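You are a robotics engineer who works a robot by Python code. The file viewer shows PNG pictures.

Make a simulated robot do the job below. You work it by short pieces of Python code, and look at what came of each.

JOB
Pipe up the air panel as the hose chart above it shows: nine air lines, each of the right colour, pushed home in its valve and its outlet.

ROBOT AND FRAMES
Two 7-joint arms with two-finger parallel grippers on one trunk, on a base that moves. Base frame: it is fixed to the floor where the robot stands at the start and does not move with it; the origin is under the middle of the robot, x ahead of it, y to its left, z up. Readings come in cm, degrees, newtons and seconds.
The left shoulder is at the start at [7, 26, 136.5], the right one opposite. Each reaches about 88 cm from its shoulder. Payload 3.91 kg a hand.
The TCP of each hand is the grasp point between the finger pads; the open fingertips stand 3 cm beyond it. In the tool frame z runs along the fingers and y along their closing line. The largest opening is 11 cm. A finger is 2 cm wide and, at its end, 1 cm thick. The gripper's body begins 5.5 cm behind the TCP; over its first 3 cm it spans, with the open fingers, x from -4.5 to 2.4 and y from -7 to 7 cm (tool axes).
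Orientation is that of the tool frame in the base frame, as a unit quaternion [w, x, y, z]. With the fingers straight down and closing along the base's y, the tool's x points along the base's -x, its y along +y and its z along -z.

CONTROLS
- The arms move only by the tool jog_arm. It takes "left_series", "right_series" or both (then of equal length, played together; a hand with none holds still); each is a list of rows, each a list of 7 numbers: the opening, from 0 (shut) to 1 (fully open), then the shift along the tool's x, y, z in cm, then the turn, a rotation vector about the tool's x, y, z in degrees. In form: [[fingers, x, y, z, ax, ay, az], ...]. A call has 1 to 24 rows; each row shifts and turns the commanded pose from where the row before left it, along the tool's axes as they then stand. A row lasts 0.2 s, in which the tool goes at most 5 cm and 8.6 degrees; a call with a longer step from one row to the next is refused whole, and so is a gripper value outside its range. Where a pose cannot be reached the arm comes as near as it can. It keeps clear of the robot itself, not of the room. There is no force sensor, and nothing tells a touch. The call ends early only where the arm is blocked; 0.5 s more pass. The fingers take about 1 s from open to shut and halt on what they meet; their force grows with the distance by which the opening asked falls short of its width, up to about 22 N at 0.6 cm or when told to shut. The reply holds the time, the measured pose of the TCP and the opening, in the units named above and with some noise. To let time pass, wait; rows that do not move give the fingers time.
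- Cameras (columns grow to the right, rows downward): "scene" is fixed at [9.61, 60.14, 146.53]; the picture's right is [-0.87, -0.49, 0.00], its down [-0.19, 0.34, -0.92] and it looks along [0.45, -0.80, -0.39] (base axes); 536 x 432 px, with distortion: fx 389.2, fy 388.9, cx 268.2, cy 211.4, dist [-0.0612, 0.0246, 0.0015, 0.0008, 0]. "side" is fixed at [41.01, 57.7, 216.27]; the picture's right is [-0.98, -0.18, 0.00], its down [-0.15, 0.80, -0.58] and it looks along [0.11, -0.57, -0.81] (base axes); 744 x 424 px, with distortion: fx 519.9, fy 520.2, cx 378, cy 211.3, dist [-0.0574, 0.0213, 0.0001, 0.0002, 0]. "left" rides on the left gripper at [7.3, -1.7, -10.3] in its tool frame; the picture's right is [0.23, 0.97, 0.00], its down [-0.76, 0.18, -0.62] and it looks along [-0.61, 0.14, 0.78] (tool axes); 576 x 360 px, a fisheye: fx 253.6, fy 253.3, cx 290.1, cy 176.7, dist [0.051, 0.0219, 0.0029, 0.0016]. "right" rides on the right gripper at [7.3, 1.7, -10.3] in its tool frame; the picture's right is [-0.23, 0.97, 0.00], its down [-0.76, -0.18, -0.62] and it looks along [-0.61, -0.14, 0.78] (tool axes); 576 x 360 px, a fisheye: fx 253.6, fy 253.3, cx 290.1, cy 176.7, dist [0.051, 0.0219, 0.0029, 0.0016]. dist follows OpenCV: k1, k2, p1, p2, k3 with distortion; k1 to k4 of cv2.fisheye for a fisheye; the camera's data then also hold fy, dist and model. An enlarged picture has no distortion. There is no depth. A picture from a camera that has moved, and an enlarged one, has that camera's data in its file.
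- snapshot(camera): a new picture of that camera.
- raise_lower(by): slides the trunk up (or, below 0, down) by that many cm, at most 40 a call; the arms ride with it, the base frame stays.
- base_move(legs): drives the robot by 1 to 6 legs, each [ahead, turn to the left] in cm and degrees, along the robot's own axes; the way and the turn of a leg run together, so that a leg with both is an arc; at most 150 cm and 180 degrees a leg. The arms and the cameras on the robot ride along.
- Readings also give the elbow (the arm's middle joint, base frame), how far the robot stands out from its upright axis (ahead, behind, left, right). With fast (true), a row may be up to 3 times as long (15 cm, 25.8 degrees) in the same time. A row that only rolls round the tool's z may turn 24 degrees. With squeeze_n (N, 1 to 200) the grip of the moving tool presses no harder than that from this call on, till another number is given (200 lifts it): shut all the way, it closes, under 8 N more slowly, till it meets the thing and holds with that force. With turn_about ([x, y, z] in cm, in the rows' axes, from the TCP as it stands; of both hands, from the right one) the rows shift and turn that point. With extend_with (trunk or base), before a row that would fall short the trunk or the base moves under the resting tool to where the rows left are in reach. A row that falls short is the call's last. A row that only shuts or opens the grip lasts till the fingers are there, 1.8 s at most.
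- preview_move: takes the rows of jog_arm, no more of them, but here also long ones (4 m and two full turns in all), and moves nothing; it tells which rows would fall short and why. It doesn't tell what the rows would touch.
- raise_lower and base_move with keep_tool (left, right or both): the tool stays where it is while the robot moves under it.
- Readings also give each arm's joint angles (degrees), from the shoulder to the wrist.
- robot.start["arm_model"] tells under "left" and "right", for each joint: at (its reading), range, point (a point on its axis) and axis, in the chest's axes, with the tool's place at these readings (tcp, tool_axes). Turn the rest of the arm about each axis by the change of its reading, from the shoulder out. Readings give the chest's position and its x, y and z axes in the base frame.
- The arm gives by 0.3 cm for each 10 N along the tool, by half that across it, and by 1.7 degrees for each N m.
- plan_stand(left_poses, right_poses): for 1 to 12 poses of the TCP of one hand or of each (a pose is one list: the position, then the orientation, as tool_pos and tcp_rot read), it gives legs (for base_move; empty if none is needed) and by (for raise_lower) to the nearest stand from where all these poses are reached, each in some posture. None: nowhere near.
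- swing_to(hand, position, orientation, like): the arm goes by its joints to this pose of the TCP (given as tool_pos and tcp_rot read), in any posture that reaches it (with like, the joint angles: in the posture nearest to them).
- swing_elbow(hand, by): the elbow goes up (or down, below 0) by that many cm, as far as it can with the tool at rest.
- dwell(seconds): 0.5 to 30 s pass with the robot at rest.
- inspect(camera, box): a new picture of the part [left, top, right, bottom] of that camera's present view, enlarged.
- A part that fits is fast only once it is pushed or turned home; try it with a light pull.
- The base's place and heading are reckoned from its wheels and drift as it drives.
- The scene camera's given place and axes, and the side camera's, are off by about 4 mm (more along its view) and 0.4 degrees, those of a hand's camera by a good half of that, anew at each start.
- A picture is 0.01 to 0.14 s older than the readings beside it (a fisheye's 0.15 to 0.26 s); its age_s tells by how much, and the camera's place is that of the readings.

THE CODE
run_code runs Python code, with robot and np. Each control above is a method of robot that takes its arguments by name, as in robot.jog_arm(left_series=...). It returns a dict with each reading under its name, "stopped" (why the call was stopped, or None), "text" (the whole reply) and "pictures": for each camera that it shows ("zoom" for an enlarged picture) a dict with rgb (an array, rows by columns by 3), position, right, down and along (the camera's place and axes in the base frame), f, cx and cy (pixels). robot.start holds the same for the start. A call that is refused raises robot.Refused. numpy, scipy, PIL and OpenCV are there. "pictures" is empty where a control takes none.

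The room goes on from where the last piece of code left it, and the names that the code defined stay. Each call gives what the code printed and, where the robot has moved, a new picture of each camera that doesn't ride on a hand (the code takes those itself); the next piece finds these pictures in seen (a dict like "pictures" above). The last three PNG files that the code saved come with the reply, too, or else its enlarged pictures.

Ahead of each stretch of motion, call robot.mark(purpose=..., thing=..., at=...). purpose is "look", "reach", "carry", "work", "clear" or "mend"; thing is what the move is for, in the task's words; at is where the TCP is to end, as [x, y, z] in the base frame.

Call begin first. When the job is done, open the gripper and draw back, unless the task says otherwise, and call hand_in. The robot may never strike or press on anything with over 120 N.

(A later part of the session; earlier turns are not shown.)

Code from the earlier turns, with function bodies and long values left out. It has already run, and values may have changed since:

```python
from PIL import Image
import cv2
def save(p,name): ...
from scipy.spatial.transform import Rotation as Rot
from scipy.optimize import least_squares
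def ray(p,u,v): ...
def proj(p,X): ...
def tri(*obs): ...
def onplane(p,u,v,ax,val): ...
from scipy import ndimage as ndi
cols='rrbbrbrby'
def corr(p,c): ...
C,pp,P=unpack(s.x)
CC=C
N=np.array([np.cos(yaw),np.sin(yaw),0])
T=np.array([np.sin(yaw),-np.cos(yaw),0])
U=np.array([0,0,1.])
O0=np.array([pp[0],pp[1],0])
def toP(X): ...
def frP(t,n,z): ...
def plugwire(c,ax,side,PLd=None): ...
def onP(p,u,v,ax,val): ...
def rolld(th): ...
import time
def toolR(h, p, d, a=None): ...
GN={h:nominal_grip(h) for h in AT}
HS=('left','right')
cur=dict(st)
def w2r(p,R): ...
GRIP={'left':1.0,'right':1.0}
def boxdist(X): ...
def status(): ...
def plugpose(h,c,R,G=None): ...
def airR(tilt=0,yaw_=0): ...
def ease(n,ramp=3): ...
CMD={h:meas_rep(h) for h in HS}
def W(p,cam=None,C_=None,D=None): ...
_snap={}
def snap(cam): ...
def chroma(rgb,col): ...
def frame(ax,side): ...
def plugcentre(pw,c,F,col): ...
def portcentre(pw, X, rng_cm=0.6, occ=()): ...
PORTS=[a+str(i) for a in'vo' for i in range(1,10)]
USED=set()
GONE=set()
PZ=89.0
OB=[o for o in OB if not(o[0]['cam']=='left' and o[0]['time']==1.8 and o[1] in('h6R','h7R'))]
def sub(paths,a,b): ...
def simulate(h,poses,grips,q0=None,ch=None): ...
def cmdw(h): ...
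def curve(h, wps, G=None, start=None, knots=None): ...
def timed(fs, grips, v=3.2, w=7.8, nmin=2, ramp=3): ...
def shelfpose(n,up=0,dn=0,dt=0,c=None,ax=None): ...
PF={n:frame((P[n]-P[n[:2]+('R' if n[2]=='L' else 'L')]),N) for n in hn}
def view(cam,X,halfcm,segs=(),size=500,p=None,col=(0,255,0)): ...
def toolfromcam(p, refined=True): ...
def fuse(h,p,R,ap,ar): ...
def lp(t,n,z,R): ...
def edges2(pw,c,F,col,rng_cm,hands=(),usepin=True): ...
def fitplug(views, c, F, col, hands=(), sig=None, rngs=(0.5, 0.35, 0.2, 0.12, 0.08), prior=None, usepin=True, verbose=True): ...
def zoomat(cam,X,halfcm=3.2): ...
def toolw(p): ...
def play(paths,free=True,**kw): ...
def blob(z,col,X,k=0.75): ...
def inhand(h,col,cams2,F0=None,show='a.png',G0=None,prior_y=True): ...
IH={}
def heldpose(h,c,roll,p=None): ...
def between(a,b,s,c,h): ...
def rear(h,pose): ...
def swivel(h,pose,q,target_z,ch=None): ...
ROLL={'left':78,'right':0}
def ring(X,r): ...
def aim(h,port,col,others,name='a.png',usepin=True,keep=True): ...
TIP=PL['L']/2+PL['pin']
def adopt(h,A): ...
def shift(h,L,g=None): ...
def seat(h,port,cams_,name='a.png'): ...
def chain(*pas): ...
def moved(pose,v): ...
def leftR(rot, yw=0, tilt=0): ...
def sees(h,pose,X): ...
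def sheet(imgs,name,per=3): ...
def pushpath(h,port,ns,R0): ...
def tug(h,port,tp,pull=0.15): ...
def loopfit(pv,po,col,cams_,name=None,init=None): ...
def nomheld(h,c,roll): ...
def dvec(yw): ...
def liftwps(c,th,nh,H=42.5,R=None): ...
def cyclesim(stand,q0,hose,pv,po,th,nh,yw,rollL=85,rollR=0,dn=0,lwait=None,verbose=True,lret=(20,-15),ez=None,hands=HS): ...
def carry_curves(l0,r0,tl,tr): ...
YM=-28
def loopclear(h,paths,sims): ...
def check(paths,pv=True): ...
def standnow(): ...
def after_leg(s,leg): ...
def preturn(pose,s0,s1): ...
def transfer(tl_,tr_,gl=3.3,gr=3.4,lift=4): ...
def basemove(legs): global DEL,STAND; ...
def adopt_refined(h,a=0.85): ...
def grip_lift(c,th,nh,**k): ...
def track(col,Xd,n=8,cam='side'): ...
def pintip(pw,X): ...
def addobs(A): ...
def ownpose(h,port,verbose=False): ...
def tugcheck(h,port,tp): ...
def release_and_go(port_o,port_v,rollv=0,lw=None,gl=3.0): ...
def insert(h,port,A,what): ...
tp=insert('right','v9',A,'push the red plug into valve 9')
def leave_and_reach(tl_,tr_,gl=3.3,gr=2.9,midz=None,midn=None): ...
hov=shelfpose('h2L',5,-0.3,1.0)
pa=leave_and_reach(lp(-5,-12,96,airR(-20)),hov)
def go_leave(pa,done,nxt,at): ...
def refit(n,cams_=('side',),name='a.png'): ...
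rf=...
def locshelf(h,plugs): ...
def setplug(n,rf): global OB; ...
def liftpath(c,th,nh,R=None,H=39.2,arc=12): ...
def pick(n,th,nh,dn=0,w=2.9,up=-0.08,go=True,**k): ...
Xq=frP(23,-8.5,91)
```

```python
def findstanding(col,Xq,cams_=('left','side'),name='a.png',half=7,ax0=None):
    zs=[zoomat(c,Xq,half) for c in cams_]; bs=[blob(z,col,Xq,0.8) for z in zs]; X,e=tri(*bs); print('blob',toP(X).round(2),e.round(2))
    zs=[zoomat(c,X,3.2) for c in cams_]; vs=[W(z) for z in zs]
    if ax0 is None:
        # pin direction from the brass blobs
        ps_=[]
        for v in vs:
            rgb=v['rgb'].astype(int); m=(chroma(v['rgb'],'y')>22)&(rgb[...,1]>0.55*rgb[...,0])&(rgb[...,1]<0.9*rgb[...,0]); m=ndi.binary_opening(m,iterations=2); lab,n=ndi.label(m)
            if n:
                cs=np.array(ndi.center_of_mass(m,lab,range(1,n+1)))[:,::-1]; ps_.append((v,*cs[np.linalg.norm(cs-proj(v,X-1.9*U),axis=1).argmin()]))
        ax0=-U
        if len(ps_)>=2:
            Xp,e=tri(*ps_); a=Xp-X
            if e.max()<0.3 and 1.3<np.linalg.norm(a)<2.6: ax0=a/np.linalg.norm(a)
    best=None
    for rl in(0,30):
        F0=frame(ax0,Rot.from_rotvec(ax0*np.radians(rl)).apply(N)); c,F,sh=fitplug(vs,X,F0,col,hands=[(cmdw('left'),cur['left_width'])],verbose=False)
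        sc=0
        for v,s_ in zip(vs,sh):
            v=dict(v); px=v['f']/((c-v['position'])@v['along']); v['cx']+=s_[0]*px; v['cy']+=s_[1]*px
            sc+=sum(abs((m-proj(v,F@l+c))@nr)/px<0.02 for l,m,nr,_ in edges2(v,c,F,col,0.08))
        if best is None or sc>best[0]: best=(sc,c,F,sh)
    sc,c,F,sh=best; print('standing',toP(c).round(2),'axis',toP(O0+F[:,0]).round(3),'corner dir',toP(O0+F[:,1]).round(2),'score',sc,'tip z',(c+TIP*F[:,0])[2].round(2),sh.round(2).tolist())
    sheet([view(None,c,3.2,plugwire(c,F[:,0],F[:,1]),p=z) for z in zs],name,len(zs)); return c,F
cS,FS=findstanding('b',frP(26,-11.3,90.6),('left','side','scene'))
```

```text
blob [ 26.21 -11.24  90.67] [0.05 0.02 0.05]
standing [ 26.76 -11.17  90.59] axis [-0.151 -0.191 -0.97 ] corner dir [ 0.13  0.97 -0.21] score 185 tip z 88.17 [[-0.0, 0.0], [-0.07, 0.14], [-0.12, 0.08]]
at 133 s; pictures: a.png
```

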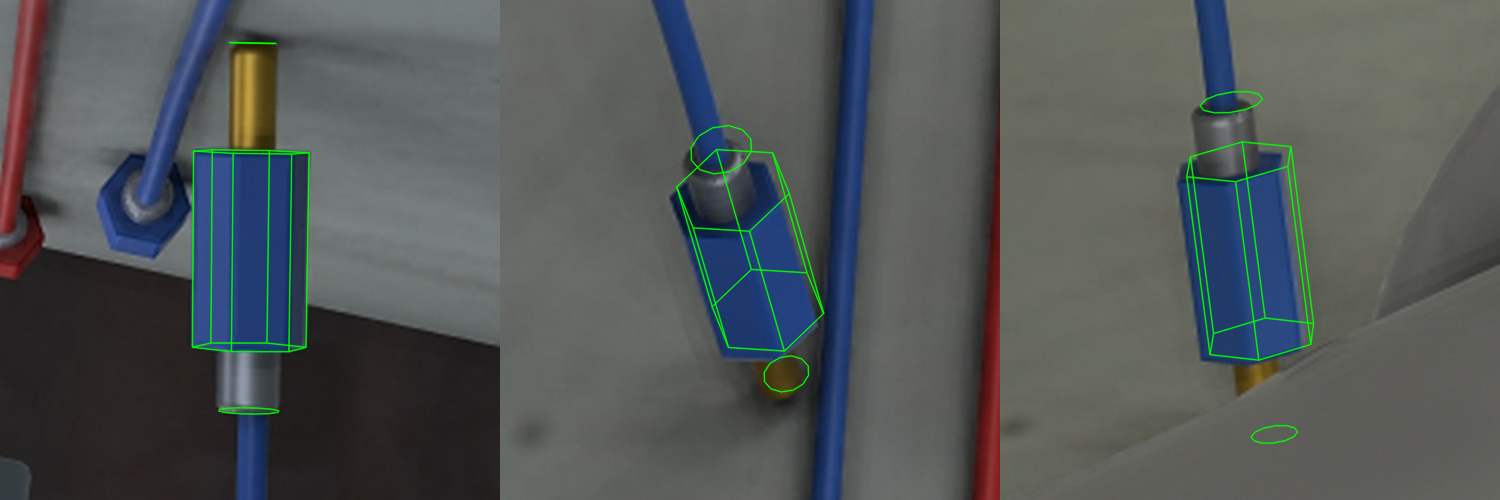

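```python
def fitplug(views,c,F,col,hands=(),sig=None,rngs=(0.5,0.35,0.2,0.12,0.08),prior=None,usepin=True,verbose=True):
    sig=sig or [0.001]+[0.08]*(len(views)-1); views=[dict(v) for v in views]; c0=c.copy(); F0=F.copy(); nv=len(views); sh=np.zeros((nv,2)); dl=np.zeros((nv,2)); cxy=[(v['cx'],v['cy']) for v in views]
    for rg in rngs:
        E=[]
        for v,s_,xy in zip(views,sh,cxy):
            px=v['f']/((c-v['position'])@v['along']); v['cx'],v['cy']=xy+s_*px; e=edges2(v,c,F,col,rg,hands,usepin); v['cx'],v['cy']=xy
            E.append((px,[np.array([a[i] for a in e]) for i in range(4)]) if len(e)>3 else None)
        def rs(x):
            c2=c+x[:3]; F2=F@Rot.from_rotvec(x[3:6]).as_matrix(); r=[]; s2=x[6:6+2*nv].reshape(-1,2); d2=x[6+2*nv:].reshape(-1,2)
            for v,e,s_,dd in zip(views,E,s2,d2):
                if e is None: continue
                px,(L,M,Nn,isp)=e; d=(((M-proj(v,L@F2.T+c2)-s_*px)*Nn).sum(1)/px-dd[isp.astype(int)])/np.hypot(max(0.015,rg*0.12),0.6/px); r.append(np.sign(d)*np.sqrt(2*np.log1p(d**2/2)))
            r.append((s2/np.array(sig)[:,None]).ravel()); r.append(((d2+0.008)/0.012).ravel()); r.append((c2-c0)/3); r.append(Rot.from_matrix(F0.T@F2).as_rotvec()/0.6)
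            if prior: r.append(prior(c2,F2))
            return np.concatenate(r)
        s=least_squares(rs,np.r_[np.zeros(6),sh.ravel(),dl.ravel()]); c=c+s.x[:3]; F=F@Rot.from_rotvec(s.x[3:6]).as_matrix(); sh=s.x[6:6+2*nv].reshape(-1,2); dl=s.x[6+2*nv:].reshape(-1,2)
    cov=np.linalg.inv(s.jac.T@s.jac); ns=[0 if e is None else len(e[1][0]) for e in E]
    if verbose: print('fit n',ns,'med',np.median(np.abs(s.fun)).round(2),'sd',np.sqrt(np.diag(cov))[:3],np.degrees(np.sqrt(np.diag(cov))[3:6]).round(1),'shifts',sh.round(2).tolist(),'dil',dl.round(3).tolist())
    return c,F,sh
def standfit(col,c,F,cams_,name='a.png'):
    zs=[z for z in(zoomat(k,c,3.2) for k in cams_) if z is not None]
    pr=lambda c,F:np.array([((c+TIP*F[:,0])[2]-(PZ-0.65+0.16*np.hypot(F[0,0],F[1,0])))/0.03])
    c,F,sh=fitplug([W(z) for z in zs],c,F,col,hands=[(toolw(snap('left')),cur['left_width'])],sig=[0.15 if z['cam'] in HS else 0.02 for z in zs],prior=pr)
    print('standing',toP(c).round(2),'axis',toP(O0+F[:,0]).round(3),'corner dir',toP(O0+F[:,1]).round(2))
    ims=[]
    for z,s_ in zip(zs,sh):
        z2=dict(z); pw=W(z); px=pw['f']/((c-pw['position'])@pw['along']); z2['cx']+=s_[0]*px; z2['cy']+=s_[1]*px; ims.append(view(None,c,3.2,plugwire(c,F[:,0],F[:,1]),p=z2))
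    if name: sheet(ims,name,len(ims))
    return c,F,sh,zs
cS,FS,sh,zs=standfit('b',cS,FS,('left','side','scene'),None)
def grabframe(F,yw):
    p=F[:,0]; d=dvec(yw); d=d-p*(d@p); d/=np.linalg.norm(d); return toolR('left',p,d),d
GN['left']=(GN['left'][0]*[1,0,1]+[0,-0.05,0],GN['left'][1])
Ra,d=grabframe(FS,0)
pre=plugpose('left',cS-3.0*d,Ra)
pa=timed({'left':curve('left',[between(cmdw('left'),pre,0.6,frP(12,-11.5,94),'left'),pre])},{'left':[(0,GRIP['left']),(1,3.4/11)]},v=3.0)
if check(pa):
    robot.mark(purpose='reach',thing='blue air line, second plug',at=[float(x) for x in w2r(*plugpose('left',cS,Ra))[0]])
    play(pa); status(); cS,FS,sh,zs=standfit('b',cS,FS,('left','side','scene'))
```

```text
fit n [94, 67, 62] med 0.24 sd [0.018 0.028 0.025] [0.6 0.4 0.2] shifts [[-0.07, 0.02], [0.0, 0.0], [-0.0, -0.01]] dil [[-0.004, -0.018], [-0.017, -0.001], [-0.009, -0.017]]
standing [ 26.58 -11.12  90.57] axis [-0.142 -0.185 -0.972] corner dir [ 0.14  0.97 -0.2 ]
rows 13
left err 0.00 margin 15 q_end [  94.   22. -114.  104.  -32.    1.  104.] el [ 57.  25. 124.] {'Hshelf': (1.51, 12), 'Hlowrail': (3.02, 12), 'Huprail': (1.82, 12), 'Hvalves': (2.9, 12), 'Hwall': (5.32, 12), 'Alowrail': (3.32, 12), 'Auprail': (1.74, 12), 'Avalves': (1.01, 12), 'Awall': (2.35, 11)}
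right err 0.00 margin 31 q_end [ 127.    8. -102.   73.  -46.   59. -102.] el [ 36. -38. 145.] {'Hwall': (5.99, 0)}
arm-arm 10.5 at 12
preview: every row is in reach
left tcpP [ 22.373 -10.512  93.02 ] w 3.34 off [-0.052  0.047 -0.078] [-0.03  0.2   0.12] q [  94.   22. -113.  104.  -33.    2.  104.] el [ 56.  26. 124.]
right tcpP [ 18.611  -8.423 130.43 ] w 1.38 off [-0.039 -0.024  0.025] [0.05 0.   0.03] q [ 127.    8. -102.   73.  -45.   60. -102.] el [ 36. -38. 145.]
t 135.6 chest [5.97, -1.29, 122.6] [6.06, -1.04, -13.5]
fit n [38, 0, 0] med 0.05 sd [0.146 0.114 0.159] [2.8 5.7 3.3] shifts [[-0.0, -0.01], [0.0, 0.0], [-0.0, 0.0]] dil [[-0.012, -0.004], [-0.008, -0.008], [-0.008, -0.008]]
standing [ 26.72 -11.67  90.15] axis [-0.62  -0.071 -0.782] corner dir [ 0.45  0.78 -0.43]
at 136 s; pictures: scene, side, a.png
```

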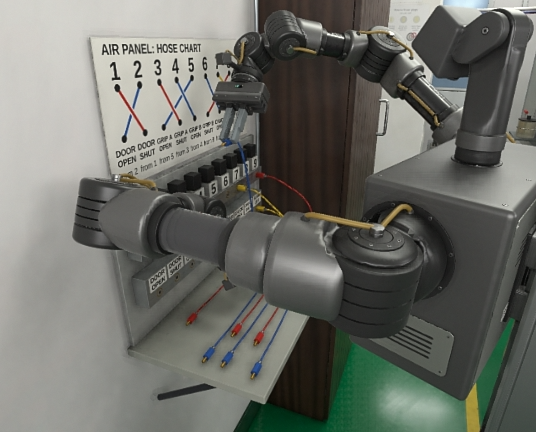

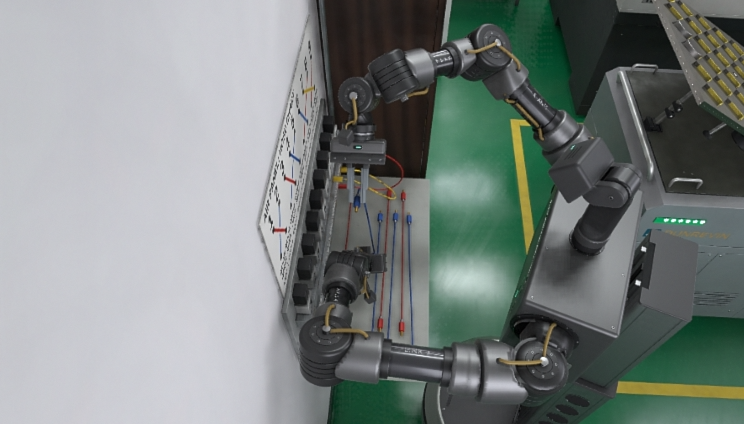

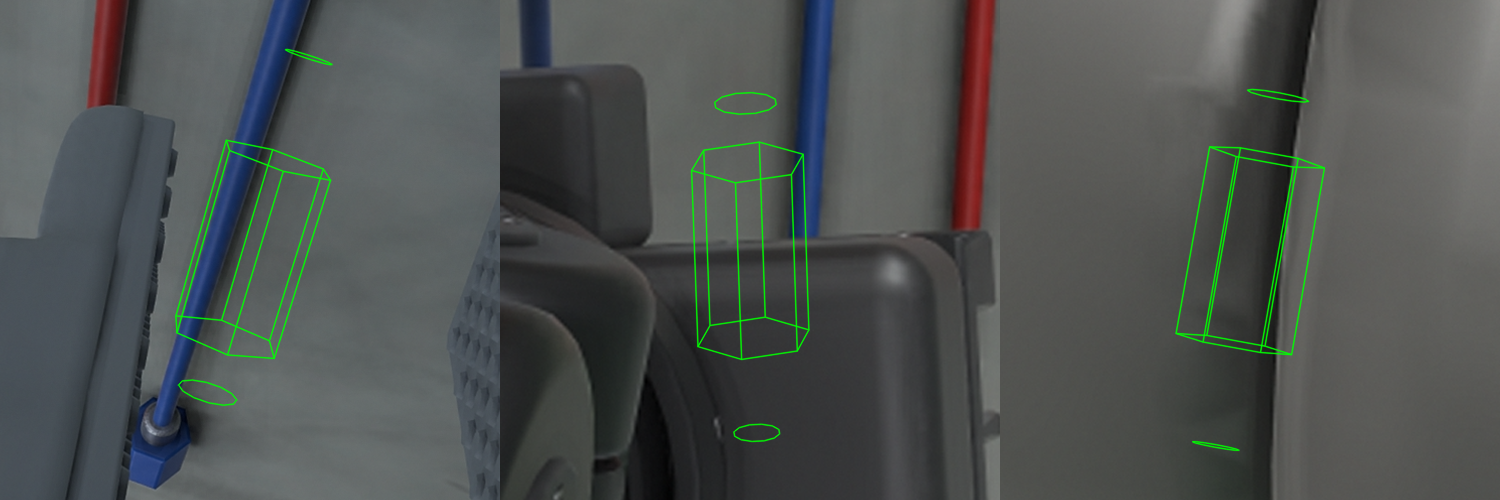

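```python
_snap.clear()
Image.fromarray(np.vstack([cv2.resize(snap(c)['rgb'],None,fx=2,fy=2,interpolation=cv2.INTER_CUBIC) for c in HS])).save('a.png')
sheet([view(c,frP(24,-11,95),12,size=600) for c in('side','scene')],'b.png',2)
```

```text
at 137 s; pictures: a.png, b.png
```

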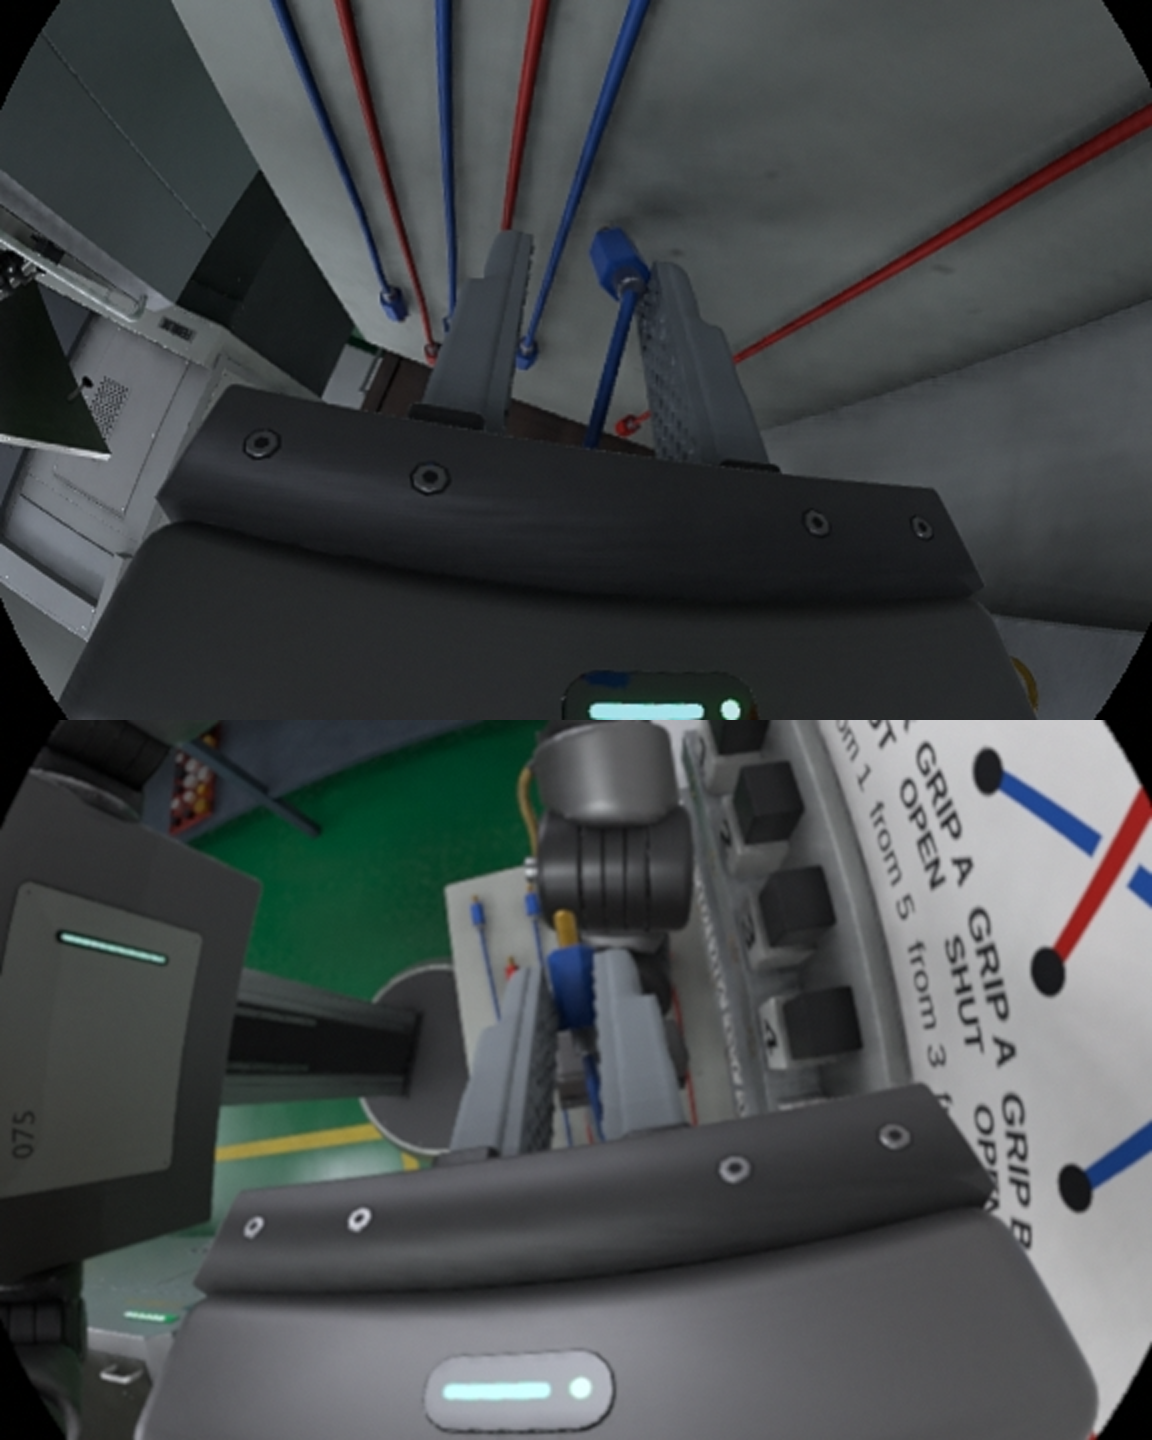

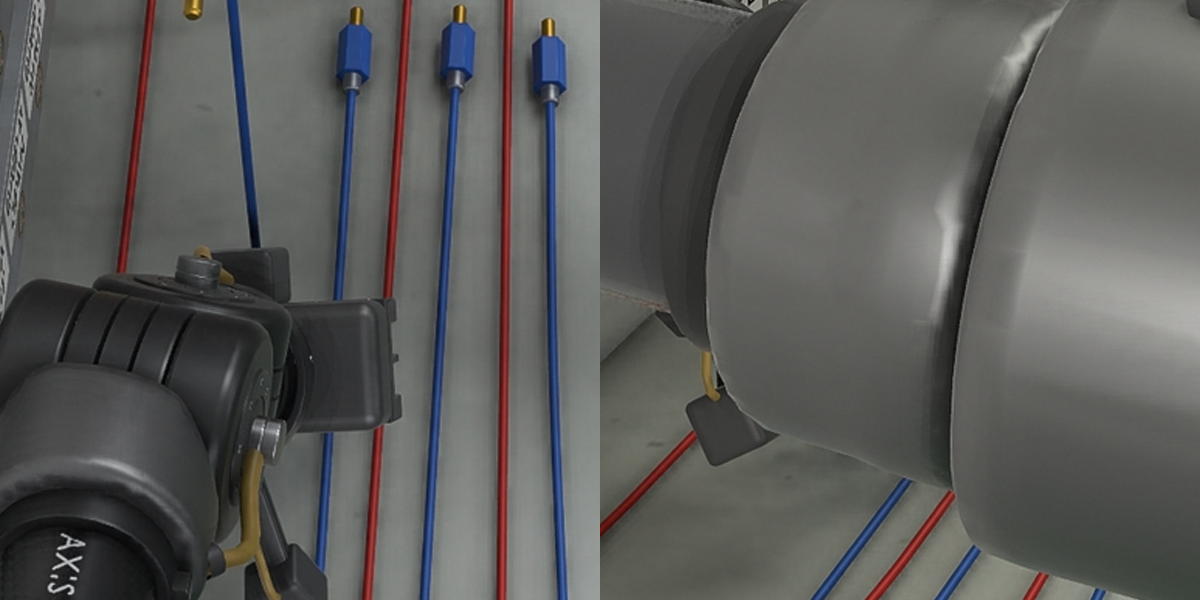

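```python
pw=W(snap('left')); tipg=onplane(pw,606/2.5,228/2.5,2,88.3); print(toP(tipg))
o,dd=ray(pw,630/2.5,287/2.5); 
for s_ in np.arange(12,19,0.5):
    X=o+dd*s_; print(s_,toP(X).round(1),round(np.linalg.norm(X-tipg),2),end=' | ')
z=zoomat('left',tipg+1.2*U+1.2*T,3.5); sheet([view(None,tipg+1.2*U+1.2*T,3.5,p=z)],'a.png',1)
```

```text
[ 25.378 -15.288  88.3  ]
12.0 [ 21.4 -13.4  92. ] 5.75 | 12.5 [ 21.8 -13.4  91.7] 5.27 | 13.0 [ 22.3 -13.5  91.5] 4.8 | 13.5 [ 22.7 -13.6  91.3] 4.34 | 14.0 [ 23.1 -13.6  91. ] 3.89 | 14.5 [ 23.6 -13.7  90.8] 3.45 | 15.0 [ 24.  -13.8  90.5] 3.03 | 15.5 [ 24.4 -13.8  90.3] 2.63 | 16.0 [ 24.9 -13.9  90. ] 2.28 | 16.5 [ 25.3 -14.   89.8] 1.99 | 17.0 [ 25.7 -14.1  89.6] 1.8 | 17.5 [ 26.2 -14.1  89.3] 1.73 | 18.0 [ 26.6 -14.2  89.1] 1.81 | 18.5 [ 27.  -14.3  88.8] 2.01 |
at 137 s; pictures: a.png
```

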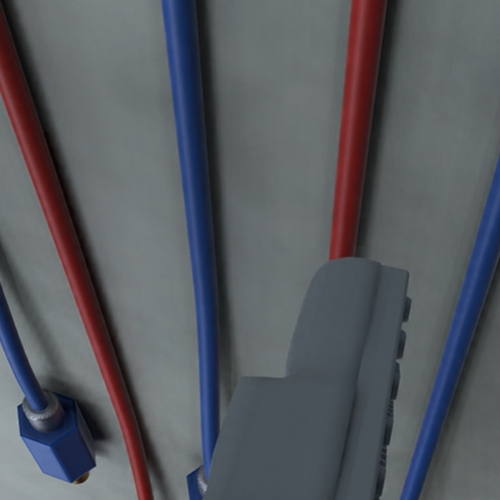

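```python
tipg=onplane(pw,606/2,228/2,2,88.3); print(toP(tipg))
o,dd=ray(pw,630/2,287/2); 
for s_ in np.arange(16,22,0.5):
    X=o+dd*s_; print(s_,toP(X).round(1),round(np.linalg.norm(X-tipg),2),end=' | ')
z=zoomat('left',tipg+1.2*U+1.2*T,3.5); sheet([view(None,tipg+1.2*U+1.2*T,3.5,p=z)],'a.png',1)
```

```text
[ 25.364 -10.929  88.3  ]
16.0 [25.  -9.6 90.3] 2.39 | 16.5 [25.4 -9.5 90. ] 2.21 | 17.0 [25.9 -9.5 89.8] 2.14 | 17.5 [26.3 -9.4 89.5] 2.18 | 18.0 [26.8 -9.3 89.3] 2.34 | 18.5 [27.2 -9.3 89.1] 2.58 | 19.0 [27.6 -9.2 88.8] 2.89 | 19.5 [28.1 -9.1 88.6] 3.24 | 20.0 [28.5 -9.1 88.4] 3.63 | 20.5 [28.9 -9.  88.1] 4.05 | 21.0 [29.4 -9.  87.9] 4.48 | 21.5 [29.8 -8.9 87.7] 4.92 |
at 137 s; pictures: a.png
```

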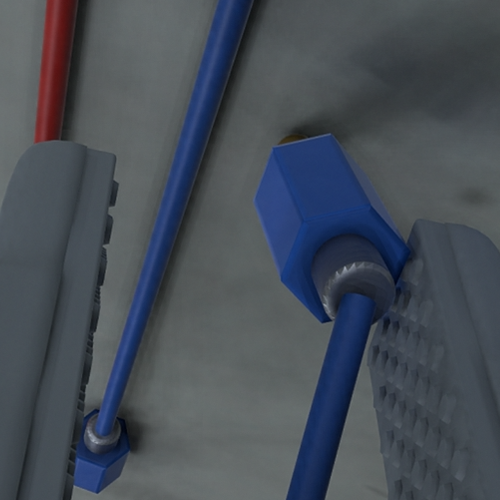

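```python
HH=41.5
def hangpath(pin,H=HH,n1=5,n2=7):
    t,n,_=toP(pin); r0=cmdw('right'); c0=r0[0]+r0[1]@GN['right'][0]; c1=frP(t-6.15,n+0.1,PZ+40.0); out=[]
    for s in ease(n1,2): out.append(c0+(c1-c0)*s)
    for s in np.linspace(0,1,n2+1)[1:]: out.append(c1+U*(H-40.0)*s**1.3)
    return [plugpose('right',c,r0[1]) for c in out]
pin=frP(25.5,-10.9,88.1); Xd=np.r_[pin[:2],PZ+HH-38.7]
rp_=hangpath(pin); Ra=airR(0,0); d=T; pre=plugpose('left',Xd-3.2*d,Ra); f=curve('left',[pre])
pa={'right':(rp_,[0]*len(rp_)),'left':([f(s) for s in ease(len(rp_))],[3.8/11]*len(rp_))}
if check(pa):
    robot.mark(purpose='mend',thing='blue air line, let the second plug hang upright',at=[float(x) for x in w2r(*rp_[-1])[0]])
    play(pa); status()
def watch(col,Xd,n=7,dt=0.05):
    ps_=[]
    for i in range(n):
        _snap.clear(); ps_.append(snap('left')); time.sleep(dt)
    out=[]
    for p in ps_:
        pw=W(p); uv=pintip(pw,Xd-2.2*U)
        if uv is not None: out.append(onP(pw,*uv,2,Xd[2]-2.5))
    out=np.array(out); print('pin t',out[:,0].round(1),'n',out[:,1].round(1)); return out,ps_
o_,ps_=watch('b',Xd); sheet([cv2.resize(p['rgb'][40:260,190:410],(400,400)) for p in ps_[:6]],'a.png')
```

```text
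rows 12
left err 0.00 margin 30 q_end [  92.   28. -114.  114.  -26.  -15.   95.] el [ 56.  29. 122.] {'Hshelf': (1.45, 0), 'Hlowrail': (3.02, 0), 'Huprail': (1.85, 0), 'Hvalves': (2.95, 0), 'Hwall': (5.35, 0), 'Alowrail': (3.32, 0), 'Auprail': (1.72, 0), 'Avalves': (1.0, 0), 'Awall': (2.31, 5)}
right err 0.00 margin 32 q_end [ 130.   13. -101.   77.  -47.   62. -102.] el [ 34. -40. 146.] {}
arm-arm 10.8 at 0
preview: every row is in reach
left tcpP [ 20.874 -10.729  93.56 ] w 3.83 off [0.027 0.085 0.012] [ 0.14  0.19 -0.09] q [  92.   28. -114.  114.  -26.  -15.   95.] el [ 56.  29. 122.]
right tcpP [ 21.276 -10.577 132.63 ] w 1.38 off [ 0.161  0.076 -0.051] [0.03 0.   0.02] q [ 130.   12. -102.   76.  -46.   62. -102.] el [ 34. -40. 146.]
t 139.6 chest [5.92, -1.37, 122.73] [6.06, -1.04, -13.5]
pin t [25.  25.1 25.8 26.6 27.3 27.1 26.2] n [-12.2 -12.  -10.8  -9.8  -9.1  -9.6 -10.8]
at 141 s; pictures: scene, side, a.png
```

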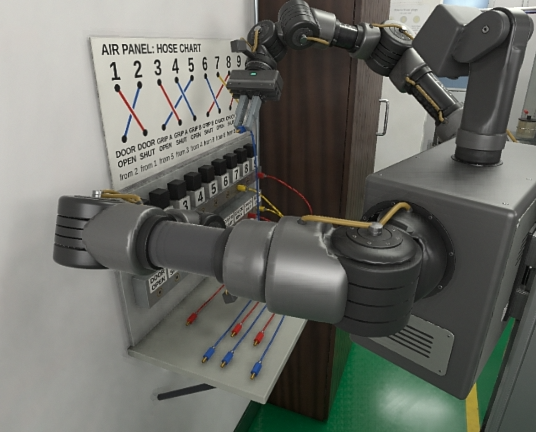

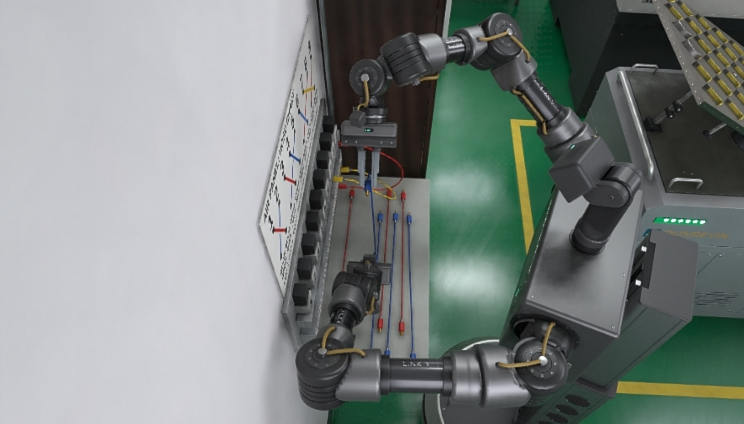

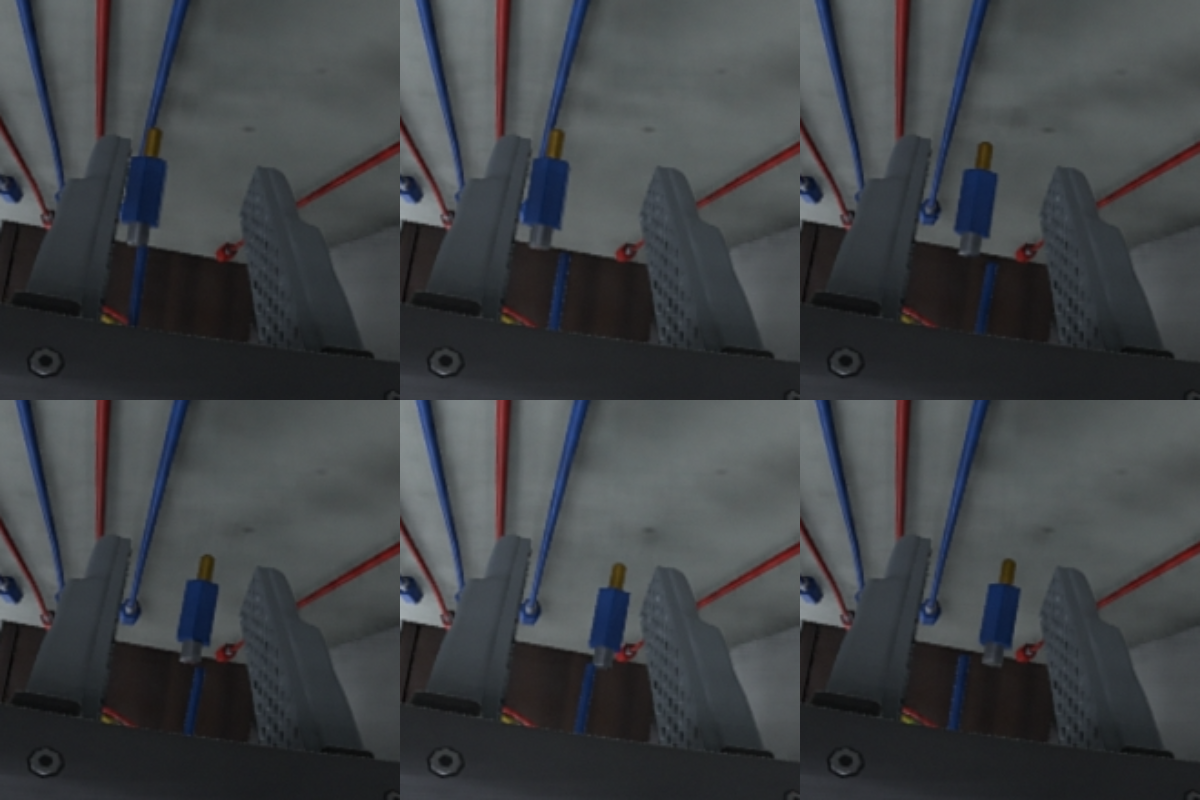

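```python
def airgrab(Xc,Ra,d,deep=0.25,w=5.2,hold=3):
    tg=plugpose('left',Xc+deep*d,Ra); l0=cmdw('left')
    pa=timed({'left':curve('left',[tg])},{'left':w/11},v=1.4,nmin=4)
    pa=chain(pa,{'left':([tg]*(hold+2),[3.0/11]+[1.75/11]*hold+[0])})
    robot.mark(purpose='reach',thing='second plug of the air line',at=[float(x) for x in w2r(*tg)[0]])
    return play(pa)
airgrab(frP(25.8,-10.7,Xd[2]),Ra,T); status()
IH['left']=inhand('left','b',[],show='a.png')
IH['right']=inhand('right','b',['scene','side'],show='b.png')
```

```text
left tcpP [ 24.582 -10.735  93.64 ] w 1.32 off [-0.003 -0.059  0.068] [-0.01 -0.1   0.13] q [  91.   23. -112.  109.  -28.  -14.   98.] el [ 56.  26. 122.]
right tcpP [ 21.248 -10.564 132.6  ] w 1.38 off [ 0.113  0.076 -0.069] [0.02 0.   0.01] q [ 130.   12. -102.   76.  -46.   63. -102.] el [ 34. -40. 146.]
t 144.0 chest [5.88, -1.33, 122.01] [6.06, -1.04, -13.5]
fit n [44] med 0.11 sd [0.032 0.113 0.043] [1.3 1.  0.6] shifts [[-0.0, -0.0]] dil [[-0.008, -0.011]]
left in tool [ 0.391 -0.058  2.389] axis [0.667 0.006 0.745] a 48.1 yaw 0.4 roll 17.0
fit n [40, 47, 47] med 0.13 sd [0.01  0.013 0.046] [1.1 0.2 0.2] shifts [[0.0, -0.0], [0.04, -0.04], [0.09, -0.06]] dil [[-0.005, -0.017], [-0.009, -0.014], [-0.006, -0.017]]
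right in tool [-0.094 -0.058  2.91 ] axis [0.765 0.003 0.644] a 40.1 yaw 0.2 roll 0.0
at 144 s; pictures: scene, side, a.png, b.png
```

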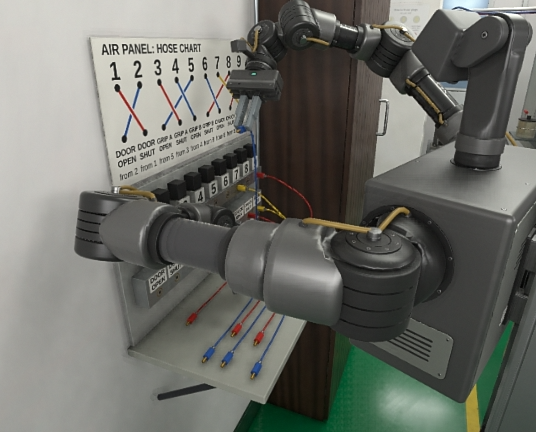

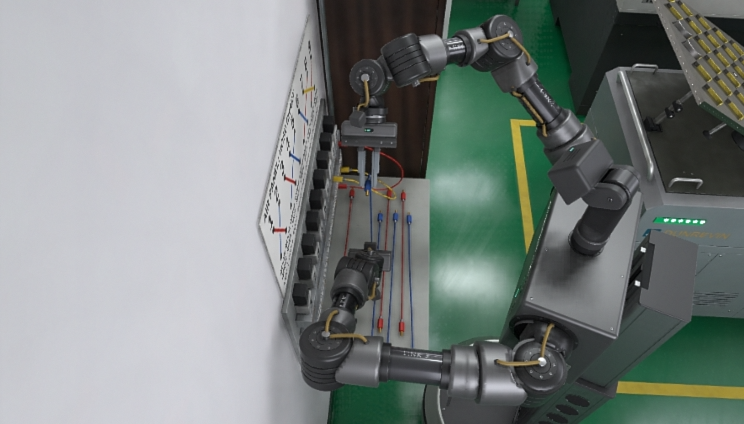

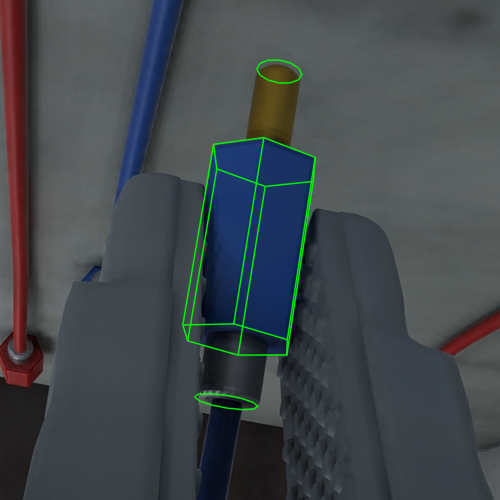

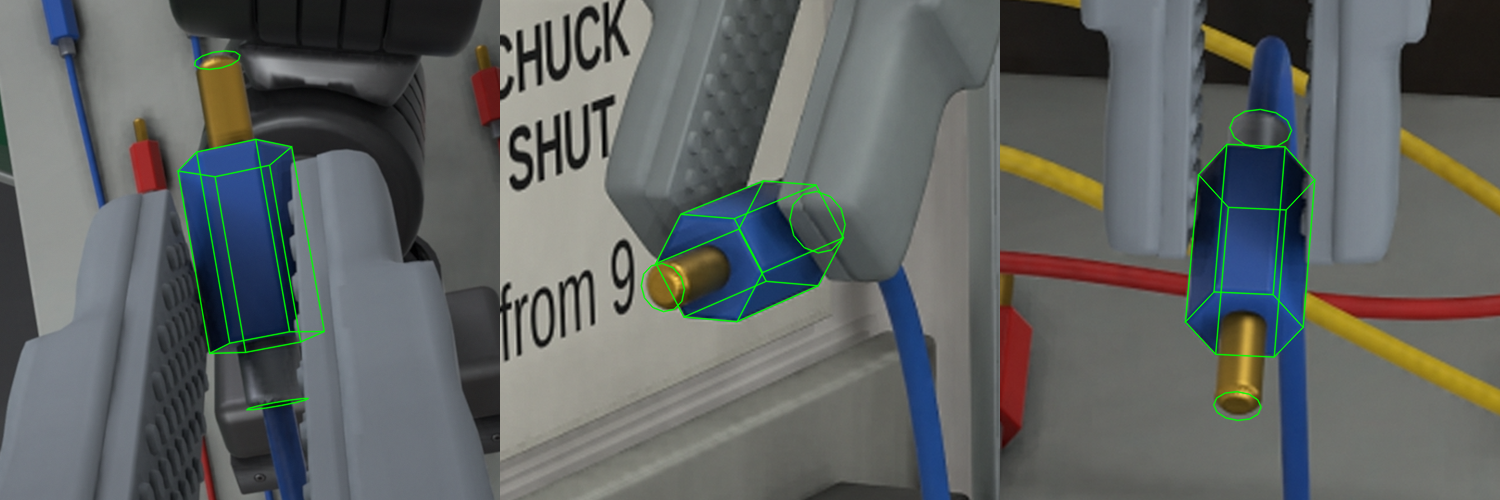

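```python
def carry(po,tw,rollL,rollR,col,label,nw=-11,zw=119,go=True):
    ROLL['left']=rollL; tl=heldpose('left',P[po]-4.3*N,rollL); tr=heldpose('right',frP(tw,nw,zw),rollR)
    pa=timed(carry_curves(cmdw('left'),cmdw('right'),tl,tr),{},v=2.6,w=7,ramp=4); ok=check(pa); print(sees('right',tr,P[po]-1.5*N))
    dmax=max(np.linalg.norm(rear('left',a)-rear('right',b)) for a,b in zip(pa['left'][0],pa['right'][0])); print('ends apart max',round(dmax,1))
    if ok and go:
        robot.mark(purpose='carry',thing=label,at=[float(x) for x in w2r(*tl)[0]]); play(pa); status()
        A=aim('left',po,col,['right','side']); save(snap('left'),'b.png'); return A
carry('o7',37.5,82,5,'b','blue air line to outlet CHUCK OPEN',go=False)
```

```text
rows 22
left err 0.00 margin 15 q_end [  82.   -3. -132.   94.   60.  -74.  -27.] el [ 54.  10. 114.] {'Hshelf': (2.69, 0), 'Hlowrail': (3.43, 21), 'Huprail': (5.07, 0), 'Ashelf': (5.12, 21), 'Alowrail': (5.95, 0), 'Auprail': (2.36, 16), 'Avalves': (1.7, 15), 'Awall': (2.42, 0)}
right err 0.00 margin 14 q_end [ 131.   27. -103.  121.  -70.   -5.  -17.] el [ 29. -48. 145.] {}
arm-arm 13.1 at 21
  loops left {'v7o9': (2.2, 21, 0)}
preview: every row is in reach
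(array([285.,  99.]), False, 37)
ends apart max 36.9
at 144 s; pictures: scene, side
```

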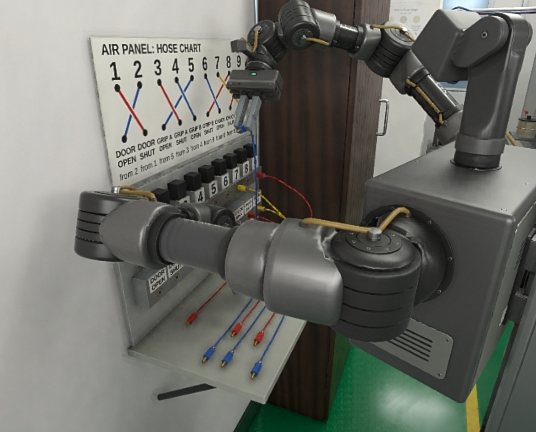

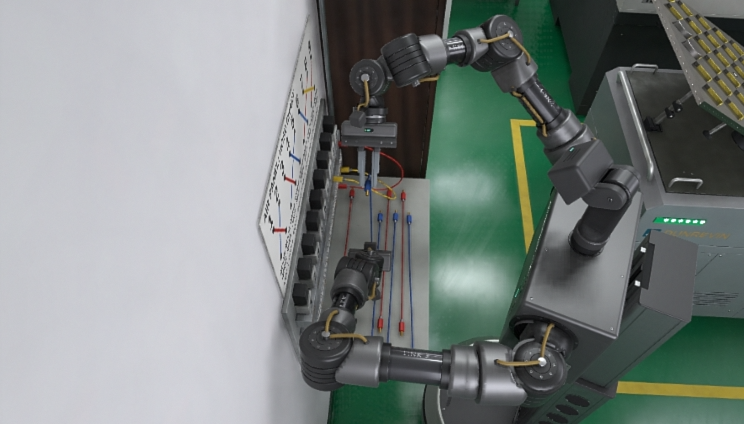

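```python
def tryleft(po,pv,rollL,ym,ez=None,lret=(20,-25),tback=None):
    global YM
    y0=YM; YM=ym; tl=heldpose('left',P[po]-4.3*N,rollL); f=carry_curves(cmdw('left'),cmdw('right'),tl,cmdw('right'))['left']; YM=y0
    ps_=[f(s) for s in ease(20,4)]; home=heldpose('left',P[po]-0.6*N,rollL); tv=toP(P[pv])[0]; to=toP(P[po])[0]
    lw=lp(min(tv,to)-11 if tback is None else tback,-11,100,leftR(*lret)); f2=curve('left',[moved(home,-2.5*rolld(rollL)-1.0*N),lw],start=home,knots=[0,0.25,1]); allp=ps_+[home]+[f2(s) for s in ease(12)]
    q0=np.array(cur['left_joint angles']); q0=swivel('left',cmdw('left'),q0,ez) if ez else q0
    s=simulate('left',allp,[0.2]*len(allp),q0=q0); cl={}
    for o in s:
        for k,d in boxdist(o['A'][:,:3]).items(): cl[k]=min(cl.get(k,99),(d-o['A'][:,3]).min())
    print(rollL,ym,ez,'e%.1f m%.0f j6 %.0f'%(max(o['e'] for o in s),min(o['m'] for o in s),max(abs(o['q'][5]) for o in s)),'pre',s[19]['q'].round(),s[19]['el'].round(),'end',s[-1]['q'].round(),{k:round(float(v),1) for k,v in cl.items() if v<5})
for rl,ym,ez in((75,-28,None),(75,-38,None),(65,-28,None),(65,-38,None),(75,-28,112),(75,-20,108)): tryleft('o7','v6',rl,ym,ez)
```

```text
75 -28 None e0.0 m7 j6 77 pre [  87.   -0. -127.   99.   27.  -77.   -4.] [ 55.  11. 118.] end [  89.   32. -139.  133.   50.  -42.  -16.] {'uprail': 3.1, 'valves': 1.4, 'wall': 2.4}
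75 -38 None e0.0 m11 j6 75 pre [  82.    1. -124.   98.   39.  -75.  -20.] [ 55.  12. 115.] end [  82.   38. -126.  133.   37.  -42.  -16.] {'uprail': 1.8, 'valves': 1.9, 'wall': 2.4}
65 -28 None e0.0 m1 j6 76 pre [  87.    1. -110.   99.  -26.  -76.   24.] [ 55.  11. 119.] end [  90.   32. -141.  133.   51.  -42.  -16.] {'uprail': 3.4, 'valves': 1.7, 'wall': 2.4}
65 -38 None e0.0 m8 j6 76 pre [  83.    3. -109.  100.  -13.  -76.    9.] [ 55.  12. 116.] end [  88.   33. -138.  133.   49.  -42.  -16.] {'uprail': 3.1, 'valves': 1.5, 'wall': 2.4}
75 -28 112 e0.0 m11 j6 71 pre [  74.    3. -117.   96.   51.  -71.  -41.] [ 54.  13. 110.] end [  69.   43. -107.  133.   22.  -42.  -16.] {'lowrail': 4.0, 'uprail': 2.2, 'valves': 2.6, 'wall': 3.0}
75 -20 108 e0.0 m11 j6 74 pre [  80.    1. -122.   97.   44.  -74.  -27.] [ 54.  12. 114.] end [  77.   40. -120.  133.   32.  -42.  -16.] {'lowrail': 4.9, 'uprail': 1.6, 'valves': 2.3, 'wall': 3.5}
at 144 s; pictures: none, as the robot has not moved
```

```python
YM=-38
A=carry('o7',37.5,75,5,'b','blue air line to outlet CHUCK OPEN')
```

```text
rows 24
left err 0.00 margin 23 q_end [  82.    1. -124.   98.   39.  -75.  -20.] el [ 55.  12. 115.] {'Hshelf': (2.68, 0), 'Hlowrail': (3.43, 23), 'Huprail': (5.01, 0), 'Alowrail': (5.89, 0), 'Auprail': (2.05, 19), 'Avalves': (1.86, 19), 'Awall': (2.42, 0)}
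right err 0.00 margin 14 q_end [ 131.   27. -103.  121.  -70.   -5.  -17.] el [ 29. -48. 145.] {}
arm-arm 12.5 at 23
  loops left {'v7o9': (1.5, 23, 0)}
preview: every row is in reach
(array([285.,  99.]), False, 37)
ends apart max 36.9
left tcpP [35.727 -6.25  99.57 ] w 1.31 off [-0.144  0.062  0.06 ] [ 0.08 -0.09  0.06] q [  82.    1. -125.   98.   40.  -76.  -20.] el [ 55.  12. 116.]
right tcpP [ 37.266 -12.789 121.52 ] w 1.38 off [-0.069  0.009  0.166] [-0.15  0.08 -0.13] q [ 131.   26. -102.  120.  -70.   -5.  -16.] el [ 29. -48. 145.]
t 149.5 chest [5.86, -1.34, 122.01] [6.06, -1.04, -13.5]
left ['o7', 'v6', 'v8'] corr [ 0.1   0.07  0.08  0.08 -0.06  0.05] res 1.0
right ['o5', 'o6', 'v5', 'v6', 'v8'] corr [ 0.1   0.03 -0.05  0.07  0.11 -0.11] res 0.7
side [] corr [0. 0. 0. 0. 0. 0.] res None
fit n [43, 18, 40] med 0.13 sd [0.014 0.025 0.012] [1.4 0.5 0.3] shifts [[0.0, -0.0], [0.01, -0.01], [0.04, 0.01]] dil [[-0.005, -0.013], [-0.012, -0.006], [-0.013, -0.018]]
tip off (t,n,z) [-0.06  -1.665  0.169] axis deg (t,z) [-0.28 -0.33] tool-cmd [0.02 0.11 0.13] G [ 0.386 -0.044  2.376]
at 150 s; pictures: scene, side, a.png, b.png
```

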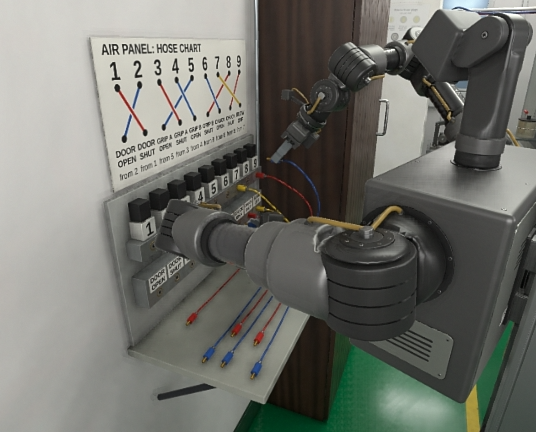

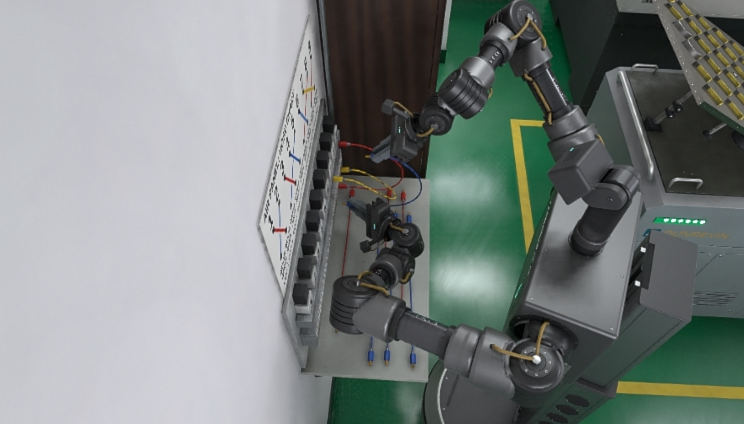

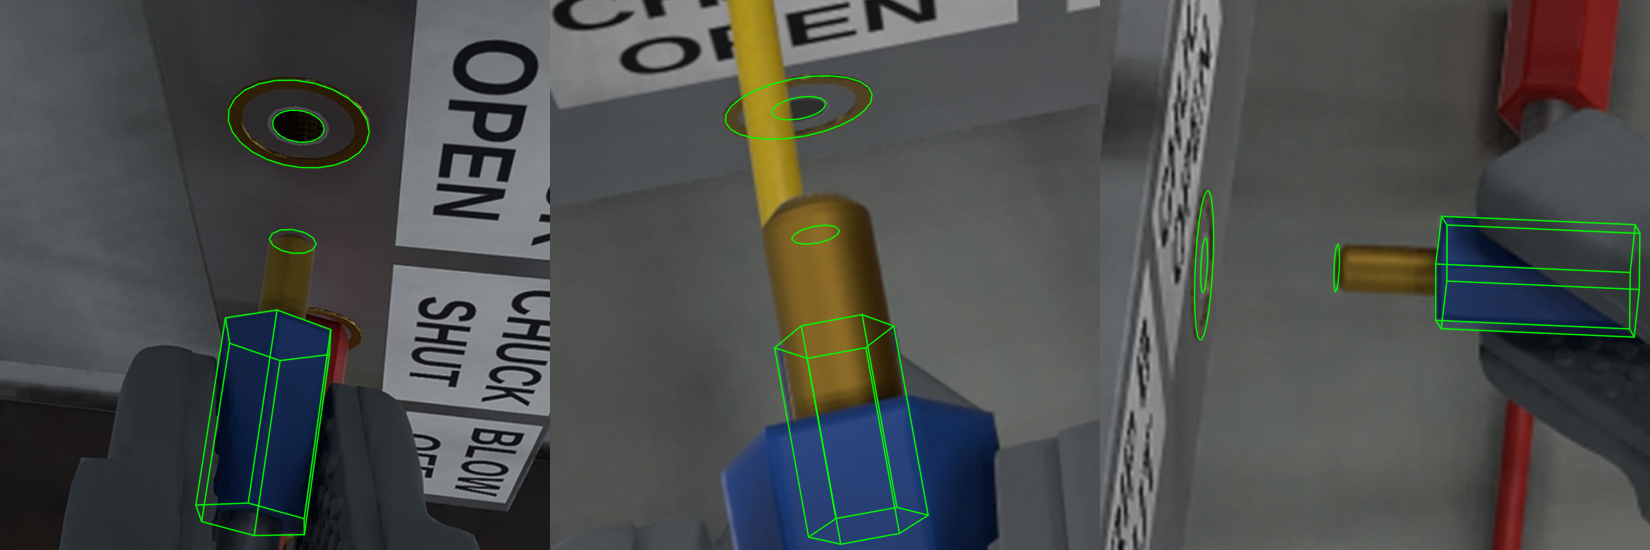

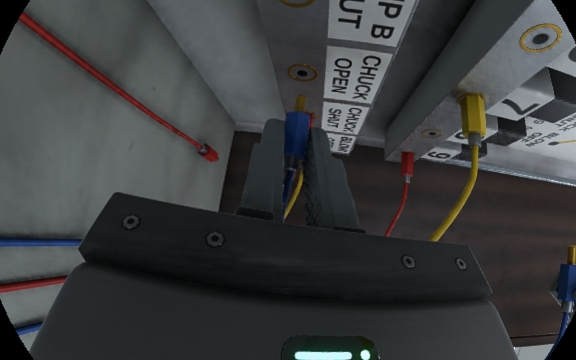

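```python
A=aim('left','o7','b',['side'],name='b.png'); addobs(A)
tp=insert('left','o7',A,'push the blue plug into outlet CHUCK OPEN'); status()
```

```text
left ['o7', 'v6', 'v8'] corr [ 0.1   0.07  0.08  0.08 -0.06  0.05] res 1.0
side [] corr [0. 0. 0. 0. 0. 0.] res None
fit n [42, 39] med 0.12 sd [0.021 0.038 0.013] [1.4 0.6 0.3] shifts [[0.0, -0.0], [0.04, -0.0]] dil [[-0.007, -0.013], [-0.013, -0.017]]
tip off (t,n,z) [-0.076 -1.673  0.169] axis deg (t,z) [-0.16 -0.44] tool-cmd [0.02 0.11 0.13] G [ 0.397 -0.045  2.356]
at mouth [-0.026 -0.517 -0.033] ['o6', 'o7', 'v6', 'v8']
left ['o6', 'v6', 'v8'] corr [ 0.05 -0.01  0.03 -0.02  0.03  0.06] res 0.6
tool-cmd [-0.15 -0.82  0.06] rot [-0.14  0.24 -0.87] plug centre by hand [ 0.02 -1.19  0.02]
left tcpP [36.058 -3.178 99.36 ] w 1.28 off [-0.034 -0.802 -0.045] [-0.23  0.19 -0.92] q [  80.    5. -119.   94.   33.  -68.  -20.] el [ 55.  14. 114.]
right tcpP [ 37.292 -13.064 121.48 ] w 1.38 off [-0.041 -0.266  0.126] [-0.28 -0.14 -0.06] q [ 131.   26. -102.  120.  -70.   -5.  -16.] el [ 29. -49. 145.]
t 152.5 chest [5.64, -1.24, 122.08] [6.05, -1.04, -13.5]
at 152 s; pictures: scene, side, b.png, a.png
```

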